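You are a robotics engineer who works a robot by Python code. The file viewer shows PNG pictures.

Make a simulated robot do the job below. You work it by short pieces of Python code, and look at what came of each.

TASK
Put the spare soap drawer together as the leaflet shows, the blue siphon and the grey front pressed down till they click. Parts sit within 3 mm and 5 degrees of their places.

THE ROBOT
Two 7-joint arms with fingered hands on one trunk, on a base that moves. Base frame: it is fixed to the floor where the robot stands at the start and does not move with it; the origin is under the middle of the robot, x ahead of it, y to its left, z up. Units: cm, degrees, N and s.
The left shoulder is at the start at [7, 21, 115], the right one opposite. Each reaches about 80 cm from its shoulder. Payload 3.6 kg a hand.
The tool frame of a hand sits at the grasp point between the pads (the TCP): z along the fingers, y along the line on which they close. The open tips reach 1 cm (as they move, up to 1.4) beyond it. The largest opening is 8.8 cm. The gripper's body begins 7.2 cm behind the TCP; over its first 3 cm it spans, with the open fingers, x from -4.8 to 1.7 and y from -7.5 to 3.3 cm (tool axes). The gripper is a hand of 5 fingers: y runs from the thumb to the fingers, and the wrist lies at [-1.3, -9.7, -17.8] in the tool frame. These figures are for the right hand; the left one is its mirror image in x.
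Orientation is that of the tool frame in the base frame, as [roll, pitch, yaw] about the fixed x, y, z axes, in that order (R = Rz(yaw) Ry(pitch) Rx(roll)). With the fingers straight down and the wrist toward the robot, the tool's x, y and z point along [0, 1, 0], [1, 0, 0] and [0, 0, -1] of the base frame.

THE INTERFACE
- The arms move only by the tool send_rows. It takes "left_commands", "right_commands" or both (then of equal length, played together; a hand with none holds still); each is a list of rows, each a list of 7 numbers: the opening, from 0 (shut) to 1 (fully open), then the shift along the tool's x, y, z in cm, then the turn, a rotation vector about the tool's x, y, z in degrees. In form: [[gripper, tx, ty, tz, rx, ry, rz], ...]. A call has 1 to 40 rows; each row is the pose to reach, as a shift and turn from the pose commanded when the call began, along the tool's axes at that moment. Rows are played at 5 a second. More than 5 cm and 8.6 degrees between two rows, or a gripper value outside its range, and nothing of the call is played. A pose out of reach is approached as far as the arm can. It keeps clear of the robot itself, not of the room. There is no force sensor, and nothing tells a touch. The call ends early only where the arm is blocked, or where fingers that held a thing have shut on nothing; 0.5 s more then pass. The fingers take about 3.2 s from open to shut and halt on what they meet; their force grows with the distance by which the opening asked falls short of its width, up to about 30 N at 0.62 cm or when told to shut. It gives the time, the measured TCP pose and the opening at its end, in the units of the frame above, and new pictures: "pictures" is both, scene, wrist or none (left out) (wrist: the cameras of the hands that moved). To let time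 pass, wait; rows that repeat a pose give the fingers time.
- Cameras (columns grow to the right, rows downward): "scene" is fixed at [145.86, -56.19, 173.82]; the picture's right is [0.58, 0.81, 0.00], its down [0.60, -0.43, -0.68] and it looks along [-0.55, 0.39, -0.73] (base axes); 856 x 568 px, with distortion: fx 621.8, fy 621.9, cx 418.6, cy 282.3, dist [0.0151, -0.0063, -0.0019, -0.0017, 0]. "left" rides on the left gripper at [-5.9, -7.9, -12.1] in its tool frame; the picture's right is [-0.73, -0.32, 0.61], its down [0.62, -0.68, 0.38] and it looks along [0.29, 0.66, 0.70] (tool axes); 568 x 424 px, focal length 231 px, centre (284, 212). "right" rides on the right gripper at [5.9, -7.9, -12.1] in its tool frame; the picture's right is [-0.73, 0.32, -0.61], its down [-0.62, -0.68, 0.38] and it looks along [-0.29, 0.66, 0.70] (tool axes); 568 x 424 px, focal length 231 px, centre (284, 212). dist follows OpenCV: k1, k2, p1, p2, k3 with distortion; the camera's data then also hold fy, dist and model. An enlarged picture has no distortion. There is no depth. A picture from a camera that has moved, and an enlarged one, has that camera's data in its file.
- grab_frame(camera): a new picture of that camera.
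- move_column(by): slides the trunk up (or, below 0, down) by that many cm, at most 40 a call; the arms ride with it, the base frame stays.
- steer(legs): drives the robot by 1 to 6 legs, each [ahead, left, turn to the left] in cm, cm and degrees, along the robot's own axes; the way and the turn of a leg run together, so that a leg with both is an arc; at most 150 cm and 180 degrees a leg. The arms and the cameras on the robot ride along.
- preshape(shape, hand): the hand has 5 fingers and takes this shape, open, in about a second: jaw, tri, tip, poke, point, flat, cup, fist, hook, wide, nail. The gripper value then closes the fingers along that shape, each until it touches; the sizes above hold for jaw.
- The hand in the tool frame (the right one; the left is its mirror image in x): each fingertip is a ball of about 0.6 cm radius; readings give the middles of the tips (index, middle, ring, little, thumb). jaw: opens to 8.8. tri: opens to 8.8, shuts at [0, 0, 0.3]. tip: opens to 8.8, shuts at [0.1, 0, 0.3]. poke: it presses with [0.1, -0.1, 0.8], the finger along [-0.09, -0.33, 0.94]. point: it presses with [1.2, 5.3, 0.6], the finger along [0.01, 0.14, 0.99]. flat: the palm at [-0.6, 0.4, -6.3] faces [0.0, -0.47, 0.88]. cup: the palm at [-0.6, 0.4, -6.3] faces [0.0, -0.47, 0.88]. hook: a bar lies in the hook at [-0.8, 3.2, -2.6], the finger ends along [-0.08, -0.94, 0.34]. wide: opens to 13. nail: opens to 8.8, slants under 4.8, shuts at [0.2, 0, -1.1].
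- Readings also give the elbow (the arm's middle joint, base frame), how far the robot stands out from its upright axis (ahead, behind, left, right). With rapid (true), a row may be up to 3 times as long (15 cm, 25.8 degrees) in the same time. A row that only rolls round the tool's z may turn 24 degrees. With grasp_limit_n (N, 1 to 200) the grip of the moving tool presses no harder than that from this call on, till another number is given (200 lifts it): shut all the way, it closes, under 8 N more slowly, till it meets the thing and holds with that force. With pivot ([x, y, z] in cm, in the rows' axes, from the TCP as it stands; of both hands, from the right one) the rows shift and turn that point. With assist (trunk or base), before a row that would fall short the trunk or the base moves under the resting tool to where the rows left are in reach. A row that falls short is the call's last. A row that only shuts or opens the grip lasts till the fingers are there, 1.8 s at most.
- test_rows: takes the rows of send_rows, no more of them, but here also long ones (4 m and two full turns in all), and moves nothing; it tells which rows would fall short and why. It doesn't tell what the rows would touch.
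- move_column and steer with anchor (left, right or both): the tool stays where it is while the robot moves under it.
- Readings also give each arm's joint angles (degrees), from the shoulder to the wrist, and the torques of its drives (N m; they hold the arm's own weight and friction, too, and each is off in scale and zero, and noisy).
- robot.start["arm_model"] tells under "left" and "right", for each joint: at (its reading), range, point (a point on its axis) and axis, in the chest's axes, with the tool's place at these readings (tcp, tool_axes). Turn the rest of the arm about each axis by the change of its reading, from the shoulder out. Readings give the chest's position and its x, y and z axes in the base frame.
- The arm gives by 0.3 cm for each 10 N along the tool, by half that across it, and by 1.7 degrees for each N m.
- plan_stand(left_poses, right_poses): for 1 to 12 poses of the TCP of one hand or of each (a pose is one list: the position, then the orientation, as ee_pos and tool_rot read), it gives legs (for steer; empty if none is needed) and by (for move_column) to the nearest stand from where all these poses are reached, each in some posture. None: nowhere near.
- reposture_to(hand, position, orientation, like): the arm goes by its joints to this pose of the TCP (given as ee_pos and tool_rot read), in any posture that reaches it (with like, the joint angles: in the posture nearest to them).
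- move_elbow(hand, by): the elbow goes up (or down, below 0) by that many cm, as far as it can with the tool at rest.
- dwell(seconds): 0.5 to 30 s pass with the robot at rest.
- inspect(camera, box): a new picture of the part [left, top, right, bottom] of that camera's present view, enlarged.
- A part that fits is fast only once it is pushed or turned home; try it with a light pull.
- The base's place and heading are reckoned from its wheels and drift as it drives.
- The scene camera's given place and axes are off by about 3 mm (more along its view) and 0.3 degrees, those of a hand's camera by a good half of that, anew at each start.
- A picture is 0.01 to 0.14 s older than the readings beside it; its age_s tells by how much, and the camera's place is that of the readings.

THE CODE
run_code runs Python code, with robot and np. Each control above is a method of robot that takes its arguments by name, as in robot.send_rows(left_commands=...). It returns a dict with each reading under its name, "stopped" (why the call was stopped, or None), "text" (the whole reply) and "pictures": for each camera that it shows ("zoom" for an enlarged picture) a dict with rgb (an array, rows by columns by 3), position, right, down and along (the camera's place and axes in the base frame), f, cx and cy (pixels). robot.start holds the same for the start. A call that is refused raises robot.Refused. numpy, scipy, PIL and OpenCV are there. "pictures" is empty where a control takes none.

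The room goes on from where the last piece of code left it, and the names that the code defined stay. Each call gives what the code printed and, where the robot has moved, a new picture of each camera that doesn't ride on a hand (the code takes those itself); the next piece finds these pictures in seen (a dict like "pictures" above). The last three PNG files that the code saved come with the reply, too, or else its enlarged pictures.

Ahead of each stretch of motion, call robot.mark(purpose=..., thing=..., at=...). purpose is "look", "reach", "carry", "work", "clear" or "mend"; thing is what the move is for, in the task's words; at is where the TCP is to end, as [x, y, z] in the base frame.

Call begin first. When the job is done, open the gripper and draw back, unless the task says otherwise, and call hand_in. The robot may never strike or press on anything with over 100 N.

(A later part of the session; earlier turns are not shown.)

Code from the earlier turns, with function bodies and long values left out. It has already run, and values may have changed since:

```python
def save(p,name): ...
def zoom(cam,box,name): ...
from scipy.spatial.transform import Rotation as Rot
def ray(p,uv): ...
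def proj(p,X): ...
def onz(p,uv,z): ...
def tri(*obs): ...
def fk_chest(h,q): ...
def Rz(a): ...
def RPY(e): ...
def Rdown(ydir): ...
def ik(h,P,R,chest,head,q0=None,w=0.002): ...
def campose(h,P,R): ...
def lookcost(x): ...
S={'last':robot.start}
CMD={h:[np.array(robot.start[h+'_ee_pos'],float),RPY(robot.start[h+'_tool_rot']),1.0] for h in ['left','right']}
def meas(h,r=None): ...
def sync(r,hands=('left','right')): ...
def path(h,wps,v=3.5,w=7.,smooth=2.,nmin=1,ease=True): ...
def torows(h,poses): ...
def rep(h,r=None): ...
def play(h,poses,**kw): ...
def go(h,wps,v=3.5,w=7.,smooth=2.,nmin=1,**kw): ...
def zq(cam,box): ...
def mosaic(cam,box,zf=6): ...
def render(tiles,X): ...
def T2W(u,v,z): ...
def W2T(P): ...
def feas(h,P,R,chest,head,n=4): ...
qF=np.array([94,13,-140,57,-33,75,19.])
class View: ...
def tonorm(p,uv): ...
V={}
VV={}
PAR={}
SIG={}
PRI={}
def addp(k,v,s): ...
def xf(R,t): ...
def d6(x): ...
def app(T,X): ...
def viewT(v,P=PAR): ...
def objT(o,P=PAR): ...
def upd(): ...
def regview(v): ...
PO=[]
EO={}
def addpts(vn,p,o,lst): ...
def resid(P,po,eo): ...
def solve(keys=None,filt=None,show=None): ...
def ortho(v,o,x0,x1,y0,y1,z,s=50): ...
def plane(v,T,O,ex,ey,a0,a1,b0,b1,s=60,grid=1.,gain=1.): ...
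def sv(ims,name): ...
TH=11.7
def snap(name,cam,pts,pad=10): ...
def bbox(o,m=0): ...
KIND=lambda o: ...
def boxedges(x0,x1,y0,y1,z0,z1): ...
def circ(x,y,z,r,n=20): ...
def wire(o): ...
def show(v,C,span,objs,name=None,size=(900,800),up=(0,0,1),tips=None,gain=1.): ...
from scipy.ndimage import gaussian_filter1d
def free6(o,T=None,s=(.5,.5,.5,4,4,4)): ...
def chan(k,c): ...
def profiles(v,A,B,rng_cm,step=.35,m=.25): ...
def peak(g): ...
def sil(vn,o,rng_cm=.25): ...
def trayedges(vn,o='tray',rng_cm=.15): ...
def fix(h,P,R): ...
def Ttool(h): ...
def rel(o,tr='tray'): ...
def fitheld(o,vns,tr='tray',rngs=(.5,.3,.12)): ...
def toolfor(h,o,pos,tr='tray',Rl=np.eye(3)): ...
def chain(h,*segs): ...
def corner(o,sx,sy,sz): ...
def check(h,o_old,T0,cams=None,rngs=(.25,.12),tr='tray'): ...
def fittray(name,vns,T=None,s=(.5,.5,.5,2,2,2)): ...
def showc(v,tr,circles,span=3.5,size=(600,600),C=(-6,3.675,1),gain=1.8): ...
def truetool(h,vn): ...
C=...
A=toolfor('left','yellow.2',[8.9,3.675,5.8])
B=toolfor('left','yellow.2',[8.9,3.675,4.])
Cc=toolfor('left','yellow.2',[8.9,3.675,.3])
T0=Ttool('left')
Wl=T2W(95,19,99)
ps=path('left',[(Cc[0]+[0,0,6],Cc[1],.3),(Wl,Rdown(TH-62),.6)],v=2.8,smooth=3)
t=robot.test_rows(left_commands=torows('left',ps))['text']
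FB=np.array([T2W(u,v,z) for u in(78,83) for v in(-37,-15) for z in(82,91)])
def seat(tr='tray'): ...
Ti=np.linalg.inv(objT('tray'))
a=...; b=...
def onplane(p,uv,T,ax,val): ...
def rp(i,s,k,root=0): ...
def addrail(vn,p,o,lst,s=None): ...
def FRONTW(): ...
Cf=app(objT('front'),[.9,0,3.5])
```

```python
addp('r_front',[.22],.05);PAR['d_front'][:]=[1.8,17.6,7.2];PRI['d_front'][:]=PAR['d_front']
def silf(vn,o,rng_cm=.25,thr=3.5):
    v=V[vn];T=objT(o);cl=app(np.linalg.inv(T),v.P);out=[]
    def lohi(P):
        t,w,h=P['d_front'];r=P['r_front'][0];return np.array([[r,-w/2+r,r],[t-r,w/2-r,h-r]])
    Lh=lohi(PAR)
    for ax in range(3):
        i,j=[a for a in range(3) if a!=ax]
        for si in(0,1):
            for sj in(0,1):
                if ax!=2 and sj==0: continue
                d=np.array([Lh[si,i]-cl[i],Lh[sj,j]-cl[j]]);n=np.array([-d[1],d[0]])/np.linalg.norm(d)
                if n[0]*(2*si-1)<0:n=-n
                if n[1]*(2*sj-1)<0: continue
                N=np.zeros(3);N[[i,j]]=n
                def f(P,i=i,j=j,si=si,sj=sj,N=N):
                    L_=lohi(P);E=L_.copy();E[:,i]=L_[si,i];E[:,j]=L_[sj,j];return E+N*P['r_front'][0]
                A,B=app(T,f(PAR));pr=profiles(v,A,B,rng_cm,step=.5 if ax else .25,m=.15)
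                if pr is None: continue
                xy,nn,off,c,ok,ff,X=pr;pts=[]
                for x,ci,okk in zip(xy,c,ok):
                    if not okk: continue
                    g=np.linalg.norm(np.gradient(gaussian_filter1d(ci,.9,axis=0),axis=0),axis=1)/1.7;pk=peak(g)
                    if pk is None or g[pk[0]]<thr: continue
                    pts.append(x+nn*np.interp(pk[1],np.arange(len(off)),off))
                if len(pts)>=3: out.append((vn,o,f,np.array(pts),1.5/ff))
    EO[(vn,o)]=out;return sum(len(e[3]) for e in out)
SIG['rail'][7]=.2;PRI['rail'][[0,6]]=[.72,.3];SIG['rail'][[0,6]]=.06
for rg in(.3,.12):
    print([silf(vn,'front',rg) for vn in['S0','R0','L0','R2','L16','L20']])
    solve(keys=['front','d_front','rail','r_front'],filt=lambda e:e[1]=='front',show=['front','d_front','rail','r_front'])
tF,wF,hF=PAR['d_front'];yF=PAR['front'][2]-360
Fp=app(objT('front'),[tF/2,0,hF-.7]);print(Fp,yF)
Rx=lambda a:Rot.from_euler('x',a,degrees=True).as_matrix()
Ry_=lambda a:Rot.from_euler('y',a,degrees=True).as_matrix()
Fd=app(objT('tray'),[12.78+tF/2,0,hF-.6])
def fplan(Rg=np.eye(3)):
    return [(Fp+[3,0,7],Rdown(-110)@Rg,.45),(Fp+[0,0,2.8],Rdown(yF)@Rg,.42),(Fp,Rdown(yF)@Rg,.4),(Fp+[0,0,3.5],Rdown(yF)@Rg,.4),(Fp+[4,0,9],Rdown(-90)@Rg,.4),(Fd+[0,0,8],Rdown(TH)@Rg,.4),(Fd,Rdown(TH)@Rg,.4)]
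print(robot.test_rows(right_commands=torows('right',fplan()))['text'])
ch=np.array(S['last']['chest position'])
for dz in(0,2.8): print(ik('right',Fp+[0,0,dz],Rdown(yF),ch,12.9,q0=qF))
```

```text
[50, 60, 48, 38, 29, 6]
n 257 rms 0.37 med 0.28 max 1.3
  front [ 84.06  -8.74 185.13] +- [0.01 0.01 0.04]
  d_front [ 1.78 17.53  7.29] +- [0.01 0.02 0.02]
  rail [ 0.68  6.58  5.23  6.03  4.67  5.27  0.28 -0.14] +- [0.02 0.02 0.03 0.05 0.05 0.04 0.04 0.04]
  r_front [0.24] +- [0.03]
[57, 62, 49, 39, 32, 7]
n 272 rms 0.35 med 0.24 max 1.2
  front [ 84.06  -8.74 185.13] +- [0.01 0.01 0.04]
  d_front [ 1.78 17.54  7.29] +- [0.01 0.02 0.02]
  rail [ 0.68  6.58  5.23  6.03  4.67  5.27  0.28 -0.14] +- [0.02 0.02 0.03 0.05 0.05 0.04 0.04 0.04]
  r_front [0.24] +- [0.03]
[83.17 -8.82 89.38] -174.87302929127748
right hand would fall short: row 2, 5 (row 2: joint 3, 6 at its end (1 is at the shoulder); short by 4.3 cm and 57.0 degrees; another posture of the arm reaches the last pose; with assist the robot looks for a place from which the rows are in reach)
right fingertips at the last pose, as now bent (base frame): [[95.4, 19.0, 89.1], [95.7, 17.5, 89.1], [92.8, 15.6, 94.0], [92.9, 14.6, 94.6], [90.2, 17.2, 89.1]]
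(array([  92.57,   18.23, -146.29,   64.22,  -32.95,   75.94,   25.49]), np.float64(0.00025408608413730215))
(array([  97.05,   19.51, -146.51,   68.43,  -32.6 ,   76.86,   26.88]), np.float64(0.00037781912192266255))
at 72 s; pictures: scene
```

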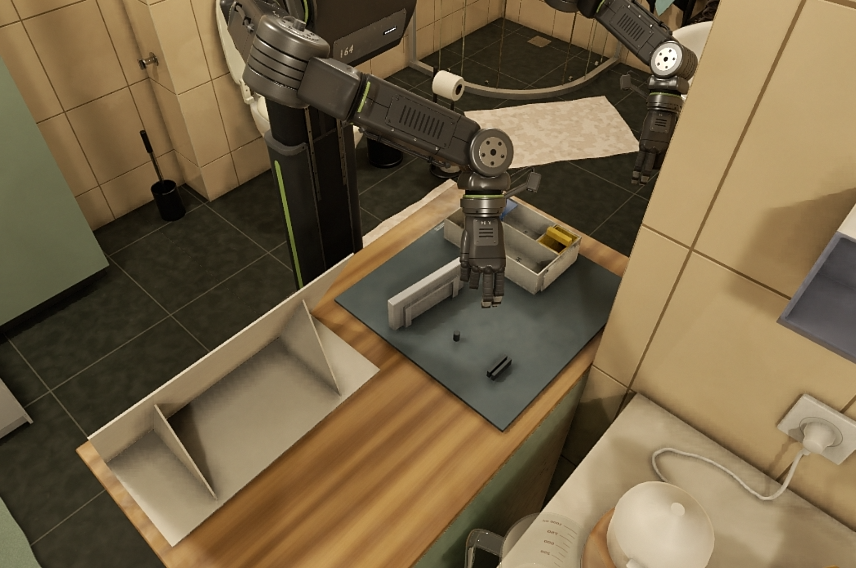

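```python
print(S['last']['right_joint angles'])
for name,dp in [('low',[0,0,2.8]),('hi',[3,0,7]),('right',[0,-5,2.8]),('near',[-5,0,2.8]),('far',[6,0,3.5])]:
    for tilt in(0,-8,8):
        q=np.array(S['last']['right_joint angles']);o=[]
        for yd in range(-55,-176,-15):
            q,e=ik('right',Fp+dp,Rdown(yd)@Rx(tilt),ch,12.9,q0=np.r_[q[:2],-147,q[3:]]);o.append((round(q[5]),round(e,1)))
        print(name,tilt,' '.join('%d/%.1f'%a for a in o))
```

```text
[106.1, 31.8, -127.6, 83.0, -111.4, 68.7, -74.8]
low 0 79/0.0 81/0.0 81/0.0 81/0.0 81/0.0 81/0.0 81/0.0 80/0.0 78/0.0
low -8 81/0.0 81/0.0 81/0.0 81/0.6 81/1.4 81/2.0 81/2.2 81/2.1 81/1.5
low 8 73/0.0 74/0.0 74/0.0 74/0.0 74/0.0 74/0.0 72/0.0 71/0.0 67/0.0
hi 0 79/0.0 81/0.0 81/0.0 81/0.0 81/0.2 81/0.9 81/1.2 81/1.2 81/0.7
hi -8 81/0.0 81/0.0 81/0.4 81/1.7 81/2.7 81/3.5 81/3.8 81/3.7 81/3.2
hi 8 73/0.0 74/0.0 75/0.0 76/0.0 77/0.0 78/0.0 78/0.0 77/0.0 74/0.0
right 0 78/0.0 81/0.0 81/0.0 81/0.0 81/0.0 81/0.0 81/0.0 80/0.0 78/0.0
right -8 81/0.0 81/0.0 81/0.0 81/0.5 81/1.2 81/1.7 81/2.0 81/2.0 81/1.5
right 8 71/0.0 73/0.0 74/0.0 75/0.0 74/0.0 74/0.0 73/0.0 71/0.0 69/0.0
near 0 81/0.0 81/0.0 81/0.0 80/0.0 80/0.0 78/0.0 77/0.0 74/0.0 70/0.0
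near -8 81/0.0 81/0.0 81/0.0 81/0.0 81/0.1 81/0.4 81/0.4 81/0.1 79/0.0
near 8 77/0.0 77/0.0 76/0.0 75/0.0 73/0.0 71/0.0 68/0.0 65/0.0 61/0.0
far 0 75/0.0 78/0.0 81/0.0 81/0.0 81/0.4 81/1.3 81/1.8 81/2.0 81/1.7
far -8 81/0.0 81/0.0 81/0.2 81/1.7 81/2.9 81/3.9 81/4.4 81/4.5 81/4.1
far 8 69/0.0 71/0.0 73/0.0 75/0.0 77/0.0 79/0.0 80/0.0 80/0.0 78/0.0
at 72 s; pictures: none, as the robot has not moved
```

```python
Fp=app(objT('front'),[tF/2,0,hF-.65])
def freach(g=0,lean=12): return [(Fp+[8,-1,9],Rdown(-90)@Rx(lean),.46),(Fp+[2,0,5],Rdown(-140)@Rx(lean),.44),(Fp+[0,0,2.6],Rdown(yF)@Rx(g),.42)]
def fcarry(g=0,lean=10): return [(Fp+[0,0,3.2],Rdown(yF)@Rx(g+2),0.),(Fp+[0,0,4.5],Rdown(-145)@Rx(lean),0.),(Fp+[2,2,7],Rdown(-100)@Rx(lean),0.),(Fp+[7,12,9.5],Rdown(-40)@Rx(g),0.),(Fd+[.3,0,9],Rdown(TH)@Rx(g),0.),(Fd+[.1,0,6.2],Rdown(TH)@Rx(g),0.)]
for g in(0,2,4):
    ps=path('right',freach(g),w=7.5,smooth=4)
    print(g,len(ps),robot.test_rows(right_commands=torows('right',ps+[(Fp,Rdown(yF)@Rx(g),.4)]+fcarry(g)+[(Fd-[0,0,1.5],Rdown(TH)@Rx(g),0.)]))['text'].split('\n')[0])
```

```text
0 22 every row is in reach
2 22 every row is in reach
4 22 every row is in reach
at 72 s; pictures: scene
```

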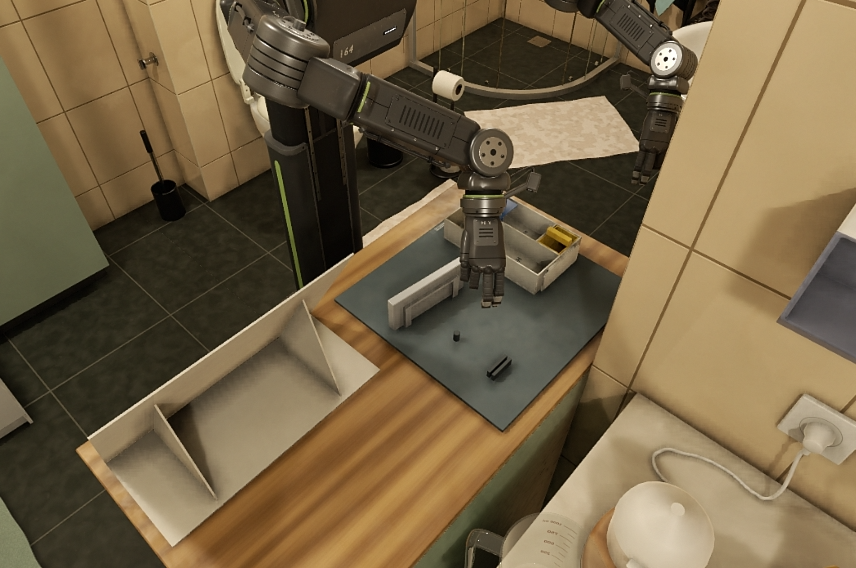

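```python
robot.mark(purpose='reach',thing='grey front',at=Fp.tolist())
r=play('right',path('right',freach(0),w=7.5,smooth=4))
def fbox(o): return app(objT(o),[[x,y,z] for x in(-1,2) for y in(-9,9) for z in(0,8)])
snap('R21','right',np.r_[fbox('front'),bbox('tray')],15);snap('S21','scene',fbox('front'),10)
SIG['v_R21'][:]=[.25]*3+[.25]*3
VV['a']=show(V['R21'],app(objT('front'),[0,0,4]),26,['front'],'a.png',size=(1400,1200),tips='right',gain=1.3)
VV['b']=show(V['S21'],app(objT('front'),[0,0,6]),18,['front'],'b.png',tips='right',gain=1.2)
```

```text
right t 77.3 stop None pos [83.22, -8.82, 92.04] rot [180.0, -0.1, -84.9] w 3.76 cmd [83.17 -8.82 92.03] 
  q [93.8, 24.1, -136.8, 69.1, -42.0, 79.9, 31.9] tau [13.62, 0.71, 4.04, -1.81, 0.31, 0.44, 0.05] 
  tips [[0.74, 2.49, 0.28], [-0.75, 2.47, 0.28], [-2.16, -0.65, -4.55], [-3.05, -0.73, -5.22], [-0.02, -2.5, 0.22]] chest [33.27, 0.97, 127.98]
at 77 s; pictures: scene, a.png, b.png
```

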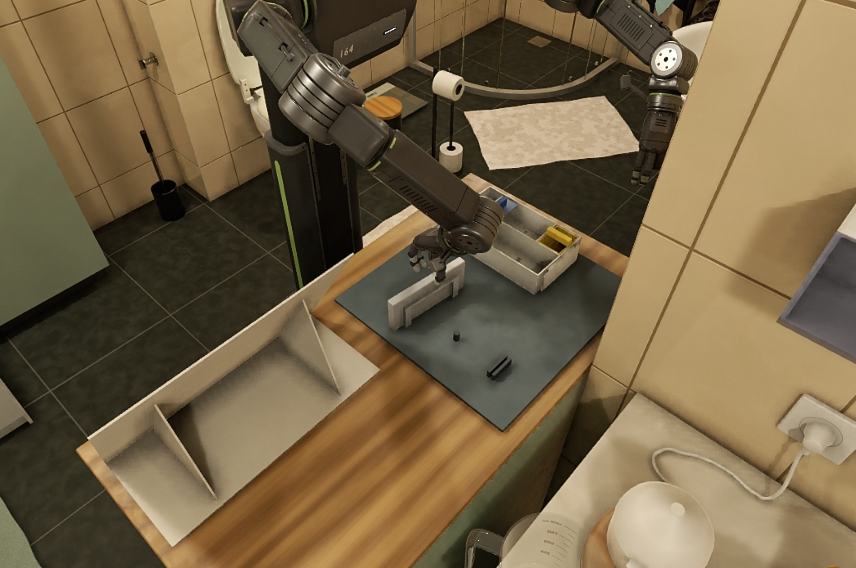

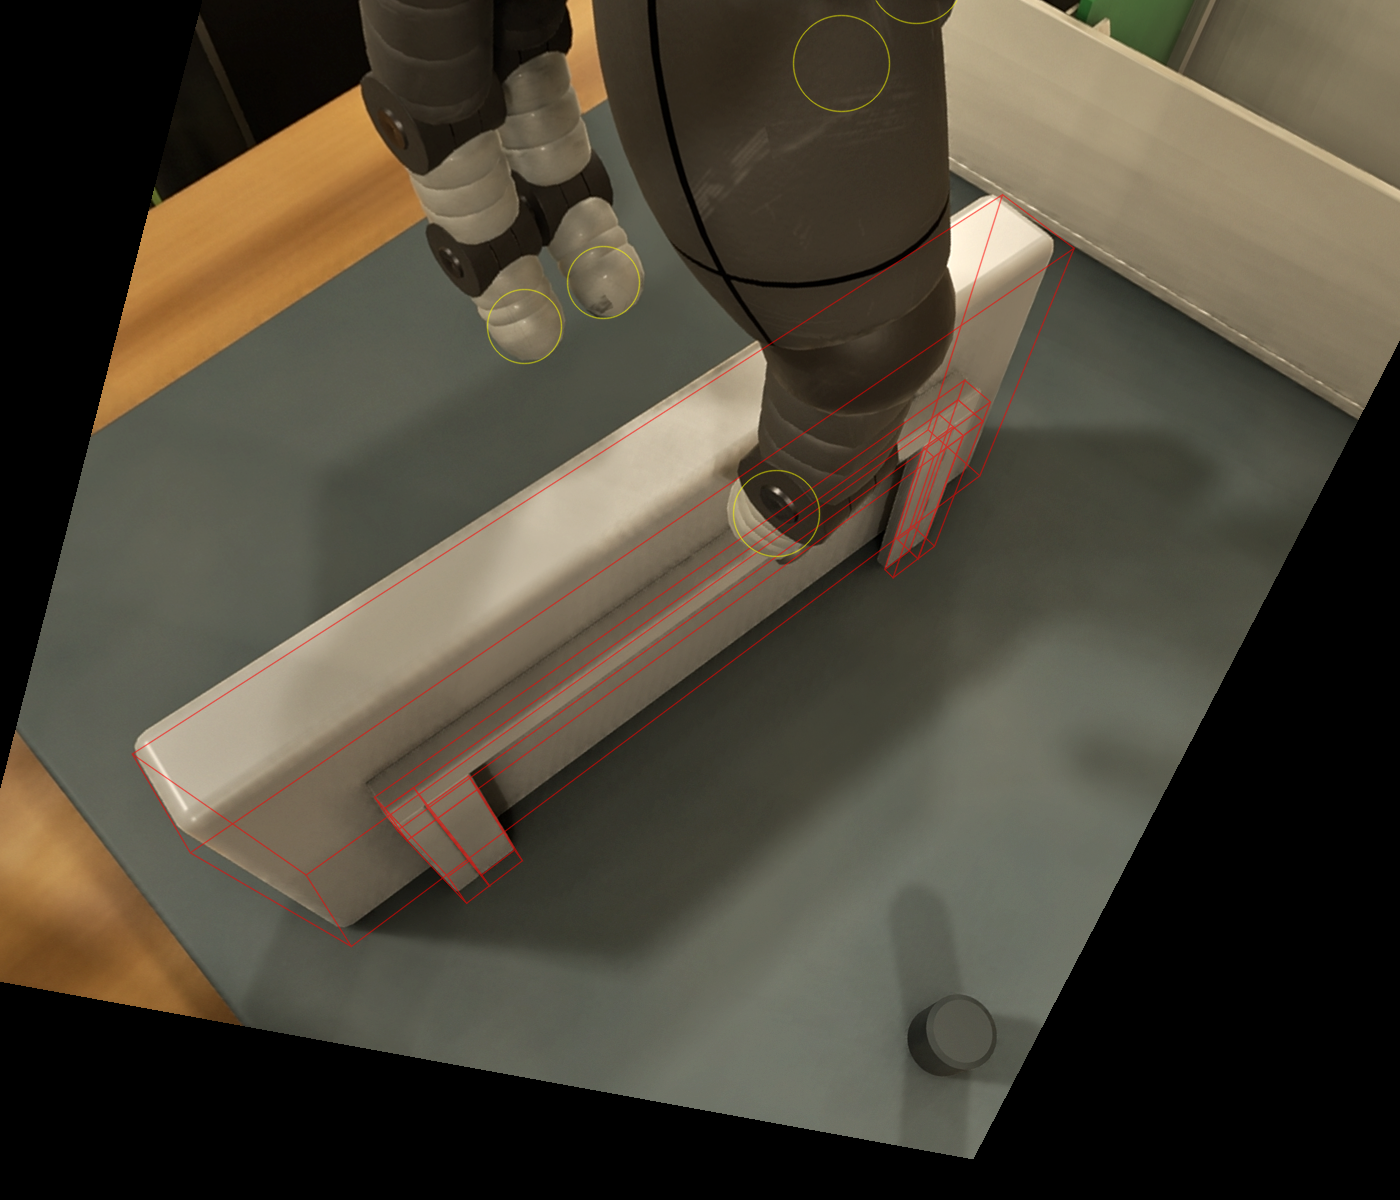

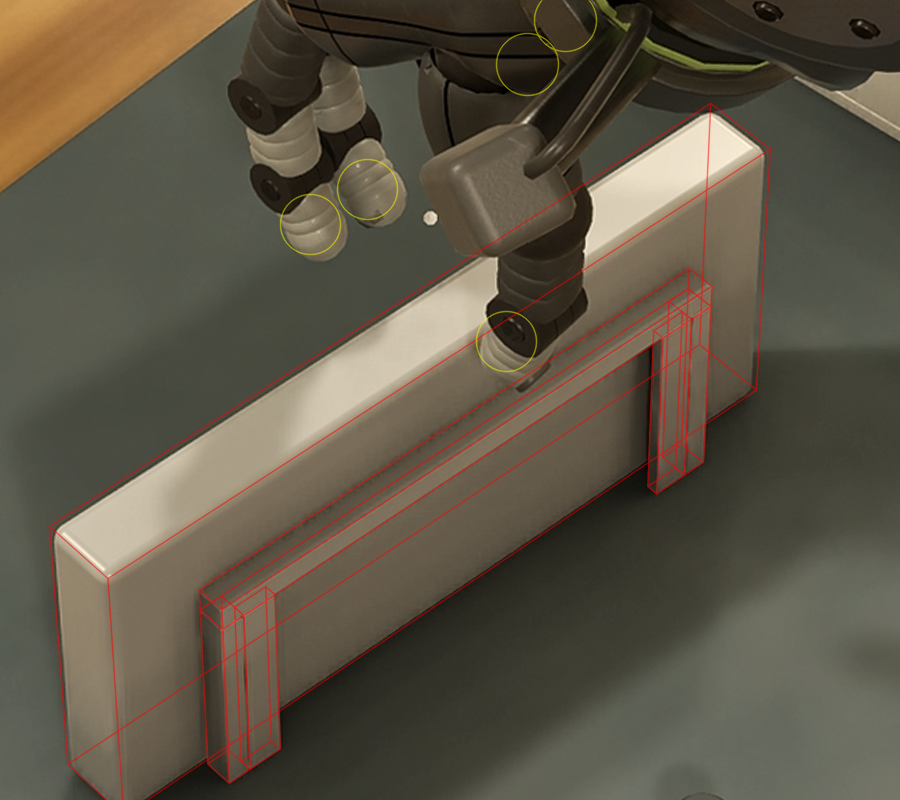

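```python
VV['a']=show(V['R21'],app(objT('front'),[-.5,6,3]),6,[],'a.png',size=(900,900),gain=1.8)
VV['b']=show(V['R21'],app(objT('front'),[-.5,-6,3]),6,[],'b.png',size=(900,900),gain=1.8)
```

```text
at 77 s; pictures: a.png, b.png
```

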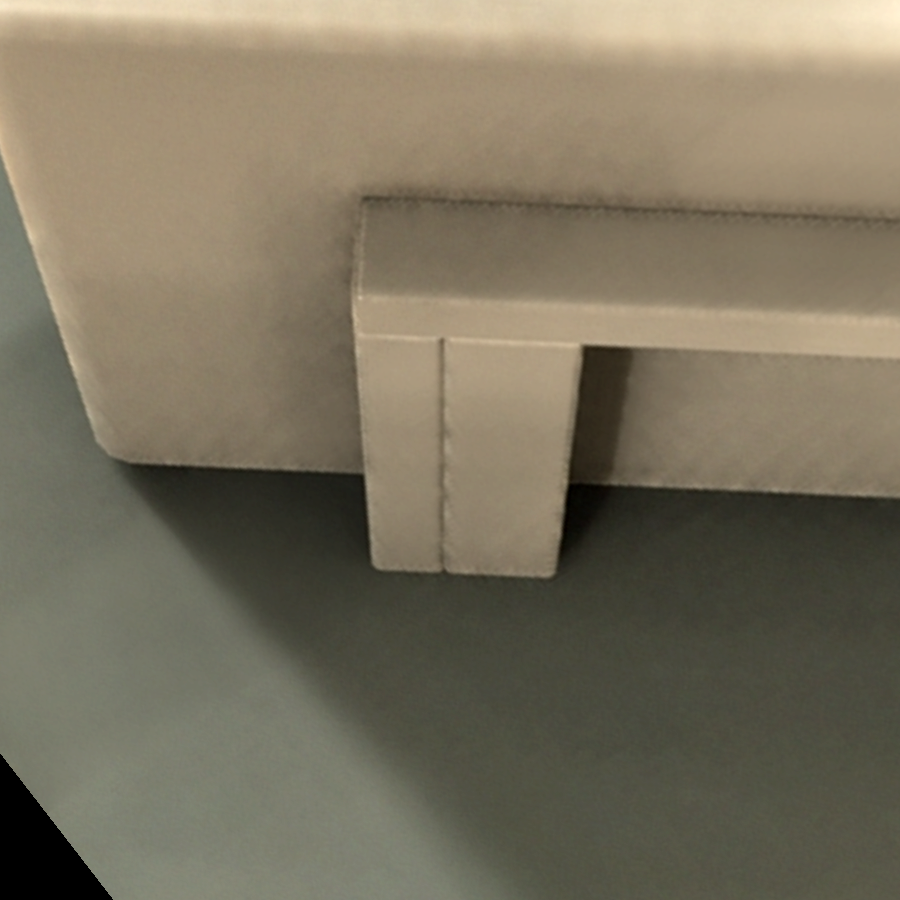

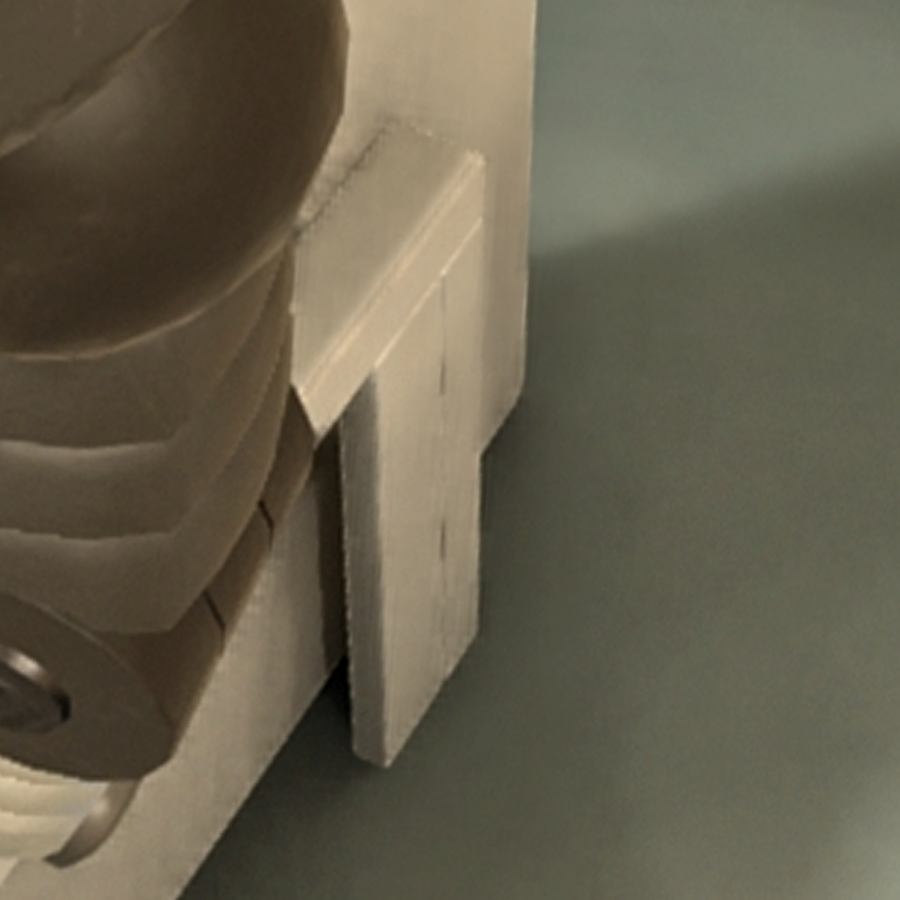

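```python
addrail('R21',VV['a'],'front',[(('o',1,0),(370,571)),(('s',1,0),(444,574)),(('i',1,0),(556,578)),(('o',1,1),(356,335)),(('s',1,1),(442,339)),(('i',1,1),(582,345)),(('o',1,2),(353,296)),(('o',1,2,1),(361,198))])
addrail('R21',VV['b'],'front',[(('i',-1,0),(386,769)),(('i',-1,0,2),(353,754)),(('o',-1,0),(479,633)),(('i',-1,1),(376,370)),(('o',-1,1),(484,218)),(('o',-1,2),(485,156)),(('s',-1,1),(443,277))])
solve(keys=['v_R21'],filt=lambda e:e[0]=='R21',show=['v_R21'])
print(silf('R21','front',.12),trayedges('R21',rng_cm=.15))
solve(keys=['front','d_front','rail','r_front','v_R21'],filt=lambda e:e[1]=='front' or e[0]=='R21',show=['front','d_front','rail','r_front','v_R21'])
tF,wF,hF=PAR['d_front'];Fp=app(objT('front'),[tF/2+.05,0,hF-.62])
tt=truetool('right','R21');print(tt[:3,3],Fp)
P=CMD['right'][0]+Fp-tt[:3,3];R=CMD['right'][1]
assert np.linalg.norm(P-Fp)<.5
r=play('right',path('right',[(P,R,.33)],v=1.)+[(P,R,0.)],grasp_limit_n=26)
snap('R22','right',fbox('front'),15);snap('S22','scene',fbox('front'),10);addp('v_R22',PAR['v_R21'],[.1]*6);upd()
a=show(V['R22'],app(objT('front'),[0,0,4]),24,['front'],size=(850,850),gain=1.3)['ov'];b=show(V['S22'],app(objT('front'),[0,0,5]),20,['front'],size=(850,850),gain=1.2)['ov'];sv([a,b],'a.png')
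```

```text
n 30 rms 0.76 med 0.45 max 1.8
  v_R21 [-0.16  0.19 -0.1  -0.06  0.04 -0.08] +- [0.05 0.04 0.03 0.12 0.13 0.08]
58 38
n 398 rms 0.44 med 0.23 max 4.1
  front [ 84.06  -8.74 185.13] +- [0.01 0.01 0.04]
  d_front [ 1.78 17.55  7.3 ] +- [0.01 0.02 0.01]
  rail [ 0.68  6.59  5.2   6.05  4.68  5.27  0.28 -0.11] +- [0.01 0.01 0.01 0.01 0.02 0.02 0.02 0.02]
  r_front [0.25] +- [0.03]
  v_R21 [-0.18  0.2  -0.14 -0.03  0.13 -0.06] +- [0.03 0.03 0.02 0.09 0.07 0.04]
[83.49 -8.81 91.97] [83.12 -8.82 89.46]
right t 80.7 stop None pos [82.85, -8.89, 89.45] rot [180.0, -0.1, -85.0] w 0.93 cmd [82.8  -8.83 89.52] 
  q [90.2, 23.2, -136.7, 66.7, -42.7, 78.3, 31.0] tau [14.13, 0.44, 3.85, -1.75, 0.27, 0.5, 0.06] 
  tips [[0.99, 0.79, 0.31], [-0.54, 1.06, 0.29], [-2.1, -0.52, -5.18], [-2.95, -0.6, -5.61], [-0.08, -1.55, 0.2]] chest [33.28, 0.96, 127.98]
at 81 s; pictures: scene, a.png
```

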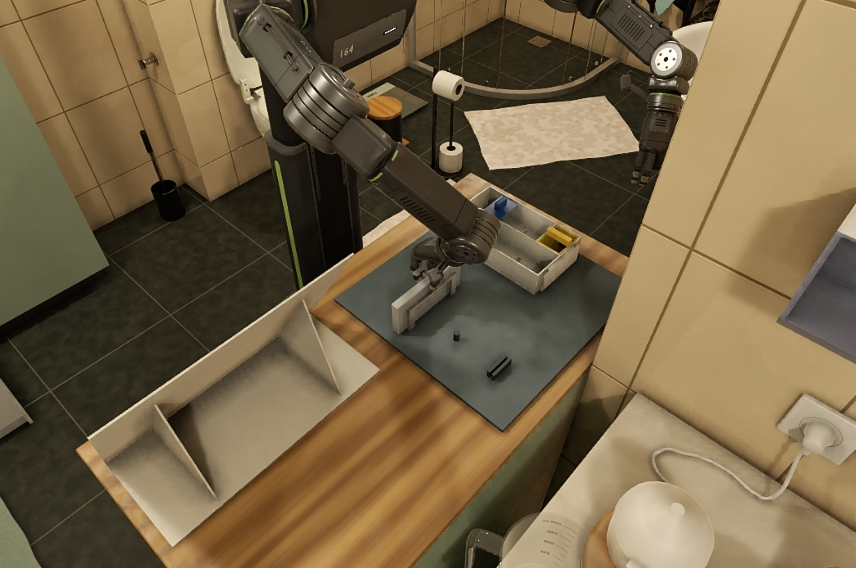

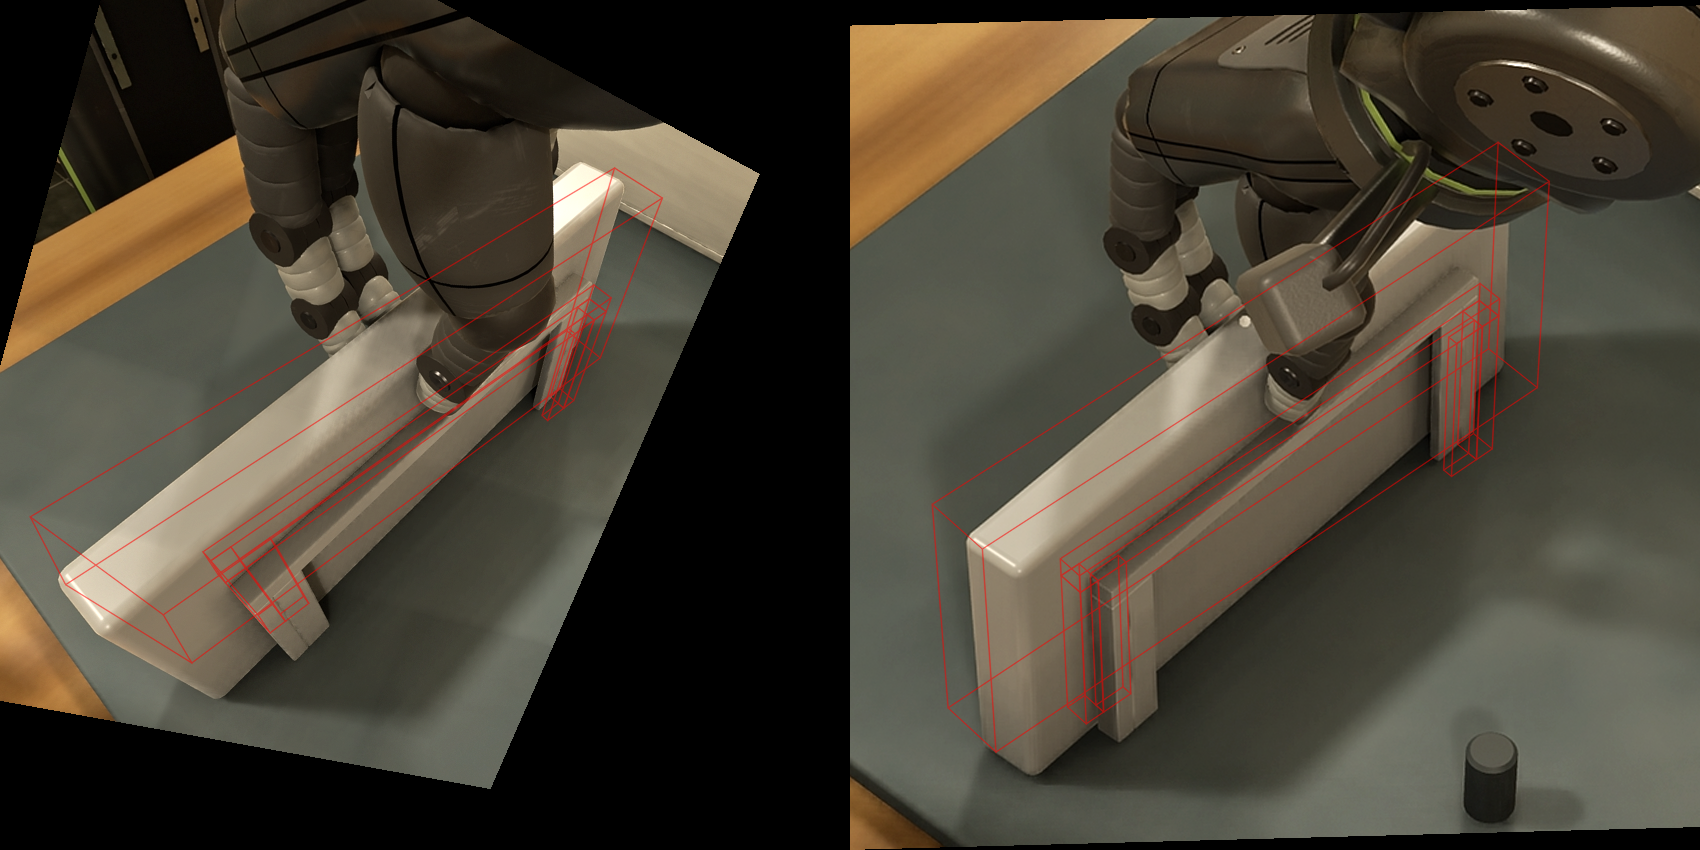

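```python
pa=show(V['R22'],app(objT('front'),[0,0,4]),24,[],size=(850,850));pb=show(V['S22'],app(objT('front'),[0,0,5]),20,[],size=(850,850))
free6('front.1',objT('front')@xf(Rz(9),[0,0,0]),[1,1,1,5,5,5])
addrail('R22',pa,'front.1',[(('o',1,0),(294,661)),(('i',1,0),(330,625)),(('i',1,1),(302,570)),(('o',1,2),(243,607))],.003)
addrail('S22',pb,'front.1',[(('o',1,0),(270,742)),(('i',1,0),(308,708)),(('i',-1,0),(589,461)),(('o',1,2),(263,592)),(('i',-1,1),(592,328))],.001)
solve(keys=['front.1'],filt=lambda e:e[1]=='front.1',show=['front.1'])
print(silf('R22','front.1',.2),silf('S22','front.1',.2));solve(keys=['front.1'],filt=lambda e:e[1]=='front.1',show=['front.1']);rel('front.1')
TT=truetool('right','R22');INH=np.linalg.inv(TT)@objT('front.1')
P,R,_=CMD['right']
Tg=objT('tray')@xf(np.eye(3),[13.3,0,7.6])@np.linalg.inv(INH);Pg,Rg=Tg[:3,3],Tg[:3,:3]
print(Pg,Rot.from_matrix(Rg).as_euler('xyz',degrees=True))
ps=chain('right',([(P+[0,0,2.4],R@Rx(1),0.)],dict(v=.8,ease=False)),([(P+[0,0,4.5],Rdown(-145)@Rx(9),0.),(P+[2,2,7.5],Rdown(-100)@Rx(9),0.),(P+[7,12,10],Rdown(-50),0.),(Pg+[0,0,2.2],Rg,0.),(Pg,Rg,0.)],dict(v=2.4,w=7,smooth=2)))
t=robot.test_rows(right_commands=torows('right',ps))['text'];print(t,len(ps))
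mins=[]
for p_,r_,_ in ps:
    X=app(np.linalg.inv(objT('tray'))@xf(r_,p_)@INH,[[x,y,0] for x in(-.7,1.8) for y in np.linspace(-8.8,8.8,9)])
    over=(abs(X[:,0])<13)&(abs(X[:,1])<8.5);mins.append((round(X[:,2].min(),1),round(X[over,2].min(),1) if over.any() else None,round(X[:,1].min(),1)))
print([tuple(None if a is None else float(a) for a in m) for m in mins])
```

```text
n 18 rms 0.56 med 0.37 max 1.5
  front.1 [-0.31  0.09  0.24  0.08  0.87 -1.2 ] +- [0.06 0.03 0.11 0.41 0.51 0.51]
52 45
n 115 rms 1.48 med 0.6 max 4.8
  front.1 [-0.22  0.07  0.    0.02  0.89 -1.1 ] +- [0.01 0.01 0.01 0.09 0.17 0.06]
front.1 in tray: pos [ -0.21 -24.24   0.  ] rpy [   0.01    0.89 -178.84]
[93.6  17.83 97.  ] [179.07  -0.08  93.81]
every row is in reach
right fingertips at the last pose, as now bent (base frame): [[94.4, 18.8, 96.7], [94.8, 17.4, 96.7], [93.1, 15.6, 102.0], [93.1, 14.7, 102.5], [92.1, 17.6, 96.7]] 33
[(0.7, None, -33.0), (1.3, None, -33.0), (1.9, None, -33.0), (2.5, None, -33.0), (2.6, None, -33.0), (3.0, None, -32.9), (3.4, None, -32.7), (3.8, None, -32.3), (4.2, None, -31.8), (4.7, None, -31.1), (5.1, None, -30.1), (5.6, None, -29.1), (6.0, None, -28.0), (6.5, None, -26.8), (7.0, None, -25.5), (7.4, None, -24.0), (7.7, None, -22.0), (8.0, None, -19.9), (8.4, None, -19.9), (8.7, None, -19.8), (9.1, None, -19.7), (9.5, None, -19.6), (9.9, None, -19.4), (10.1, 10.1, -18.7), (10.0, 10.1, -17.6), (10.0, 10.0, -16.5), (9.9, 10.0, -15.2), (9.9, 9.9, -13.9), (9.9, 9.9, -12.4), (9.8, 9.8, -10.8), (9.4, 9.4, -9.3), (8.4, 8.4, -8.8), (7.6, 7.6, -8.8)]
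at 81 s; pictures: scene
```

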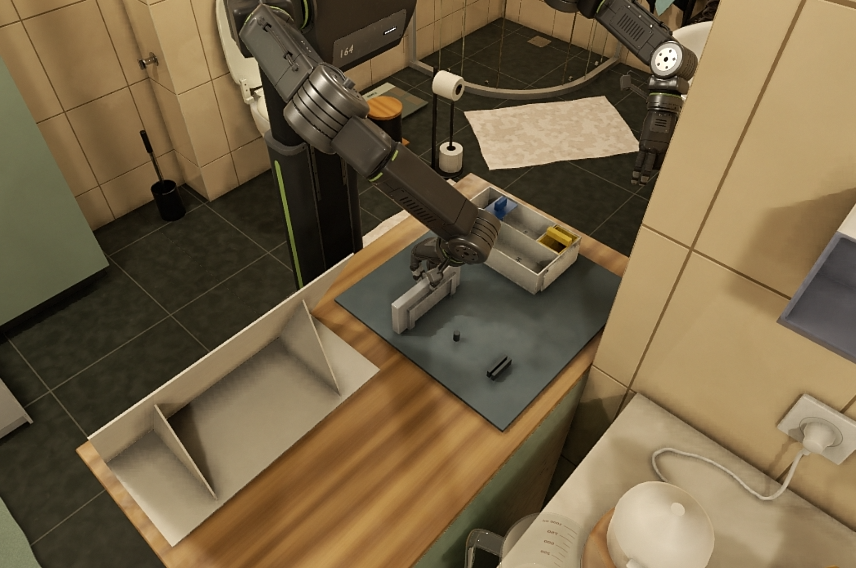

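```python
robot.mark(purpose='carry',thing='grey front',at=(Pg+Rz(TH)@[-.5,0,-7.4]).tolist())
r=play('right',ps[:4])
snap('R23','right',np.r_[fbox('front.1')+[0,0,2.4],bbox('tray')],25);snap('S23','scene',fbox('front.1')+[0,0,2.4],12);addp('v_R23',PAR['v_R21'],[.1]*6);upd()
free6('front.2',truetool('right','R23')@INH,[1,1,1,5,5,5])
a=show(V['R23'],app(objT('front.2'),[0,0,4]),24,['front.2'],size=(850,850),gain=1.3)['ov'];b=show(V['S23'],app(objT('front.2'),[0,0,5]),20,['front.2'],size=(850,850),gain=1.2)['ov'];sv([a,b],'a.png')
```

```text
right t 82.0 stop None pos [82.78, -8.92, 92.07] rot [-179.3, -0.1, -85.1] w 0.83 cmd [82.8  -8.83 91.92] 
  q [94.1, 25.0, -136.5, 71.3, -43.1, 78.5, 33.1] tau [14.41, 0.41, 4.23, -1.66, 0.41, 0.51, 0.04] 
  tips [[1.11, 0.8, 0.33], [-0.57, 0.87, 0.22], [-2.08, -0.38, -5.51], [-3.11, -0.39, -5.87], [0.29, -1.48, 0.21]] chest [33.28, 0.96, 127.98]
at 82 s; pictures: scene, a.png
```

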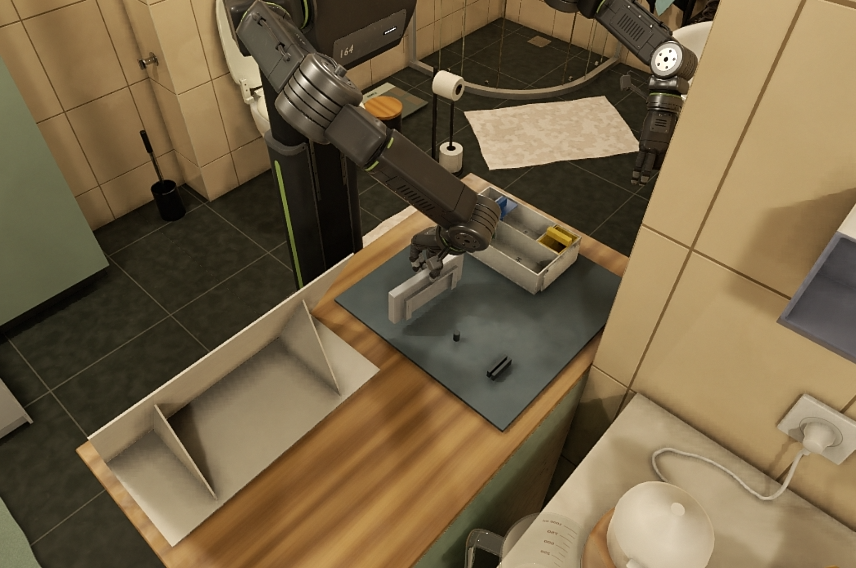

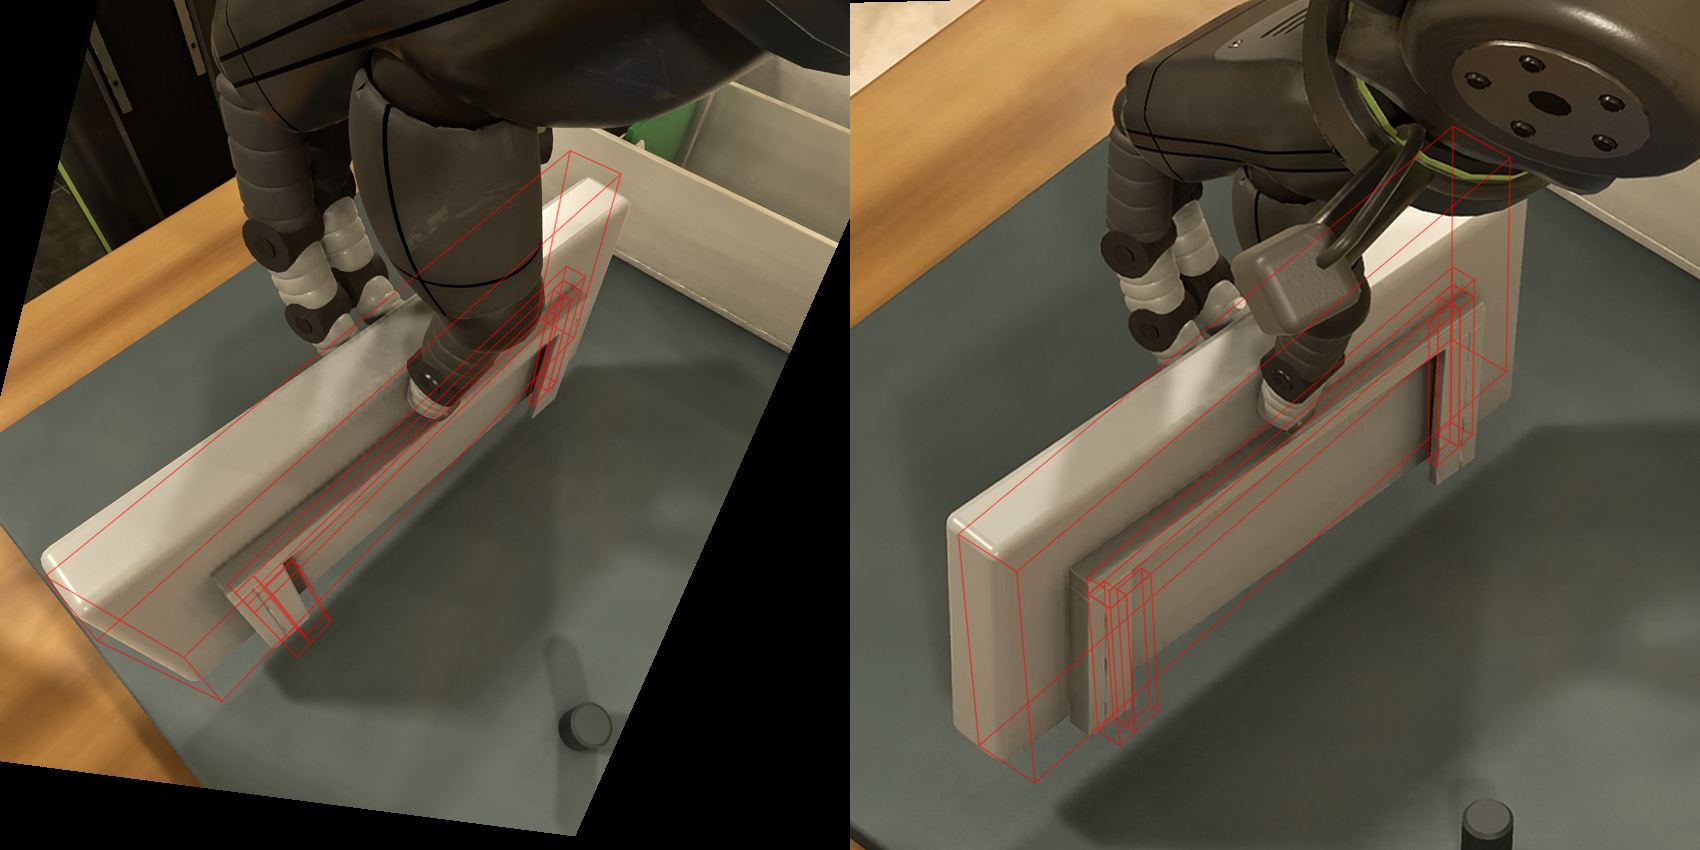

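```python
pa=show(V['R23'],app(objT('front.2'),[0,0,4]),24,[],size=(850,850));pb=show(V['S23'],app(objT('front.2'),[0,0,5]),20,[],size=(850,850))
addrail('R23',pa,'front.2',[(('o',1,0),(272,647)),(('i',1,0),(310,616)),(('i',1,1),(283,563)),(('i',-1,0),(535,419))],.003)
addrail('S23',pb,'front.2',[(('o',1,0),(241,735)),(('i',-1,0),(588,486)),(('o',1,2),(239,580)),(('i',-1,1),(595,349))],.001)
solve(keys=['front.2'],filt=lambda e:e[1]=='front.2',show=['front.2'])
print(silf('R23','front.2',.2),silf('S23','front.2',.2));solve(keys=['front.2'],filt=lambda e:e[1]=='front.2',show=['front.2']);rel('front.2')
INH=np.linalg.inv(truetool('right','R23'))@objT('front.2')
Tg=objT('tray')@xf(np.eye(3),[13.2,0,7.4])@np.linalg.inv(INH);Pg,Rg=Tg[:3,3],Tg[:3,:3]
print(Pg,Rot.from_matrix(Rg).as_euler('xyz',degrees=True))
ps=path('right',[(P+[0,0,4.8],Rdown(-145)@Rx(9),0.),(P+[2,2,7.5],Rdown(-100)@Rx(9),0.),(P+[7,12,10],Rdown(-50),0.),(Pg+[0,0,2.2],Rg,0.),(Pg,Rg,0.)],v=2.4,w=7,smooth=2)
t=robot.test_rows(right_commands=torows('right',ps))['text'];print(t,len(ps))
if t.startswith('every'):
    r=play('right',ps)
    free6('front.3',Ttool('right')@INH,[1,1,1,5,5,5]);pts=np.r_[fbox('front.3'),bbox('tray',1)]
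    snap('R24','right',pts,20);snap('S24','scene',pts,8);snap('L24','left',pts,15);addp('v_L24',PAR['v_L20'],[.1]*6);SIG['v_R24'][:]=.2;upd()
    for vn in['R24','L24']:
        for rg in(.28,.12): trayedges(vn,rng_cm=rg);solve(keys=['v_'+vn],filt=lambda e:e[0]==vn,show=['v_'+vn])
    C=app(objT('tray'),[12.5,0,8.5])
    VV['a']=show(V['R24'],C,25,['front.3','tray'],'a.png',size=(1300,1200),gain=1.2)
    VV['b']=show(V['S24'],C,20,['front.3','tray'],'b.png',size=(1000,1100),gain=1.2)
    VV['c']=show(V['L24'],C,16,['front.3','tray'],'c.png',size=(800,1200),gain=1.2)
```

```text
n 16 rms 0.36 med 0.21 max 0.8
  front.2 [ 0.11  0.27 -0.04  1.52 -2.46 -4.93] +- [0.04 0.03 0.09 0.4  0.58 0.32]
45 52
n 113 rms 1.1 med 0.59 max 4.1
  front.2 [ 0.19  0.29 -0.18  1.61 -2.23 -4.39] +- [0.02 0.01 0.01 0.09 0.19 0.06]
front.2 in tray: pos [ -0.39 -24.56   2.45] rpy [  1.68  -0.57 176.64]
[93.6  17.81 96.95] [-178.88    1.75   98.23]
right hand would fall short: row 28 (row 28: joint 2, 3, 6 at its end (1 is at the shoulder); short by 1.4 cm and 302.0 degrees; another posture of the arm reaches the last pose; with assist the robot looks for a place from which the rows are in reach)
right fingertips at the last pose, as now bent (base frame): [[94.3, 19.0, 96.6], [94.6, 17.4, 96.6], [93.6, 15.8, 102.5], [93.8, 14.8, 102.9], [92.1, 17.7, 96.7]] 30
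at 82 s; pictures: scene
```

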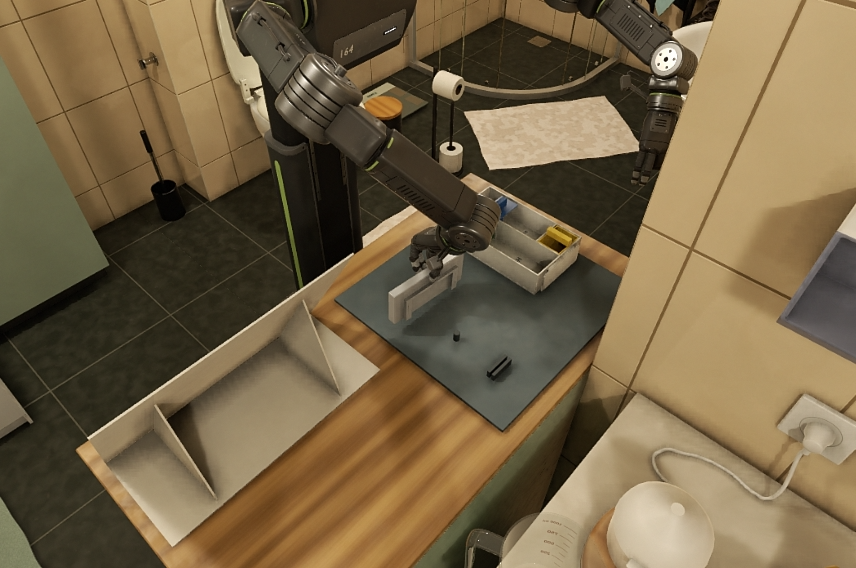

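```python
def torows(h,poses):
    P,R,_=CMD[h];out=[];prev=np.zeros(3)
    for p,r,g in poses:
        rv=np.degrees(Rot.from_matrix(R.T@r).as_rotvec());n=np.linalg.norm(rv)
        if n>90:
            alt=rv*(1-360/n)
            if np.linalg.norm(alt-prev)<np.linalg.norm(rv-prev): rv=alt
        prev=rv;out.append([float(g)]+(R.T@(p-P)).tolist()+rv.tolist())
    return out
print(np.array(torows('right',ps))[-5:])
t=robot.test_rows(right_commands=torows('right',ps))['text'];print(t,len(ps))
if t.startswith('every'):
    r=play('right',ps)
    free6('front.3',Ttool('right')@INH,[1,1,1,5,5,5]);pts=np.r_[fbox('front.3'),bbox('tray',1)]
    snap('R24','right',pts,20);snap('S24','scene',pts,8);snap('L24','left',pts,15);addp('v_L24',PAR['v_L20'],[.1]*6);SIG['v_R24'][:]=.2;upd()
    for vn in['R24','L24']:
        for rg in(.28,.12): trayedges(vn,rng_cm=rg);solve(keys=['v_'+vn],filt=lambda e:e[0]==vn,show=['v_'+vn])
    C=app(objT('tray'),[12.5,0,8.5])
    VV['a']=show(V['R24'],C,25,['front.3','tray'],'a.png',size=(1300,1200),gain=1.2)
    VV['b']=show(V['S24'],C,20,['front.3','tray'],'b.png',size=(1000,1100),gain=1.2)
    VV['c']=show(V['L24'],C,16,['front.3','tray'],'c.png',size=(800,1200),gain=1.2)
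```

```text
[[   0.    -22.06  -12.01   -7.11   -2.17   -2.69 -168.72]
 [   0.    -23.72  -12.6    -7.05   -2.46   -2.98 -175.52]
 [   0.    -25.1   -13.09   -6.61   -2.77   -3.27 -182.32]
 [   0.    -25.56  -13.24   -5.61   -2.8    -3.31 -183.05]
 [   0.    -25.56  -13.22   -4.79   -2.8    -3.31 -183.05]]
every row is in reach
right fingertips at the last pose, as now bent (base frame): [[94.3, 19.0, 96.6], [94.6, 17.4, 96.6], [93.6, 15.8, 102.5], [93.8, 14.8, 102.9], [92.1, 17.7, 96.7]] 30
right t 89.0 stop None pos [93.53, 17.81, 96.78] rot [-178.9, 2.0, 98.0] w 1.0 cmd [93.6  17.81 96.95] 
  q [90.5, 0.5, -118.9, 64.1, -116.9, 56.7, -94.6] tau [15.98, 0.88, 5.26, -1.58, -0.37, -0.07, 0.14] 
  tips [[0.28, 0.93, 0.36], [-0.79, 0.88, 0.19], [-2.08, -0.38, -5.51], [-3.11, -0.39, -5.87], [-0.18, -1.58, 0.13]] chest [33.32, 1.02, 128.13]
n 24 rms 1.76 med 0.25 max 8.5
  v_R24 [ 0.03 -0.01 -0.02  0.01  0.02 -0.01] +- [0.08 0.12 0.18 0.18 0.17 0.16]
n 24 rms 0.25 med 0.24 max 0.5
  v_R24 [ 0.03 -0.02 -0.03  0.    0.02 -0.  ] +- [0.08 0.12 0.18 0.18 0.17 0.16]
n 78 rms 0.3 med 0.16 max 1.8
  v_L24 [-0.25  0.17  0.1  -0.01  0.14  0.07] +- [0.06 0.03 0.06 0.07 0.08 0.07]
n 82 rms 0.21 med 0.14 max 0.6
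  v_L24 [-0.25  0.17  0.1  -0.    0.15  0.08] +- [0.06 0.03 0.06 0.07 0.08 0.07]
at 89 s; pictures: scene, a.png, b.png, c.png
```

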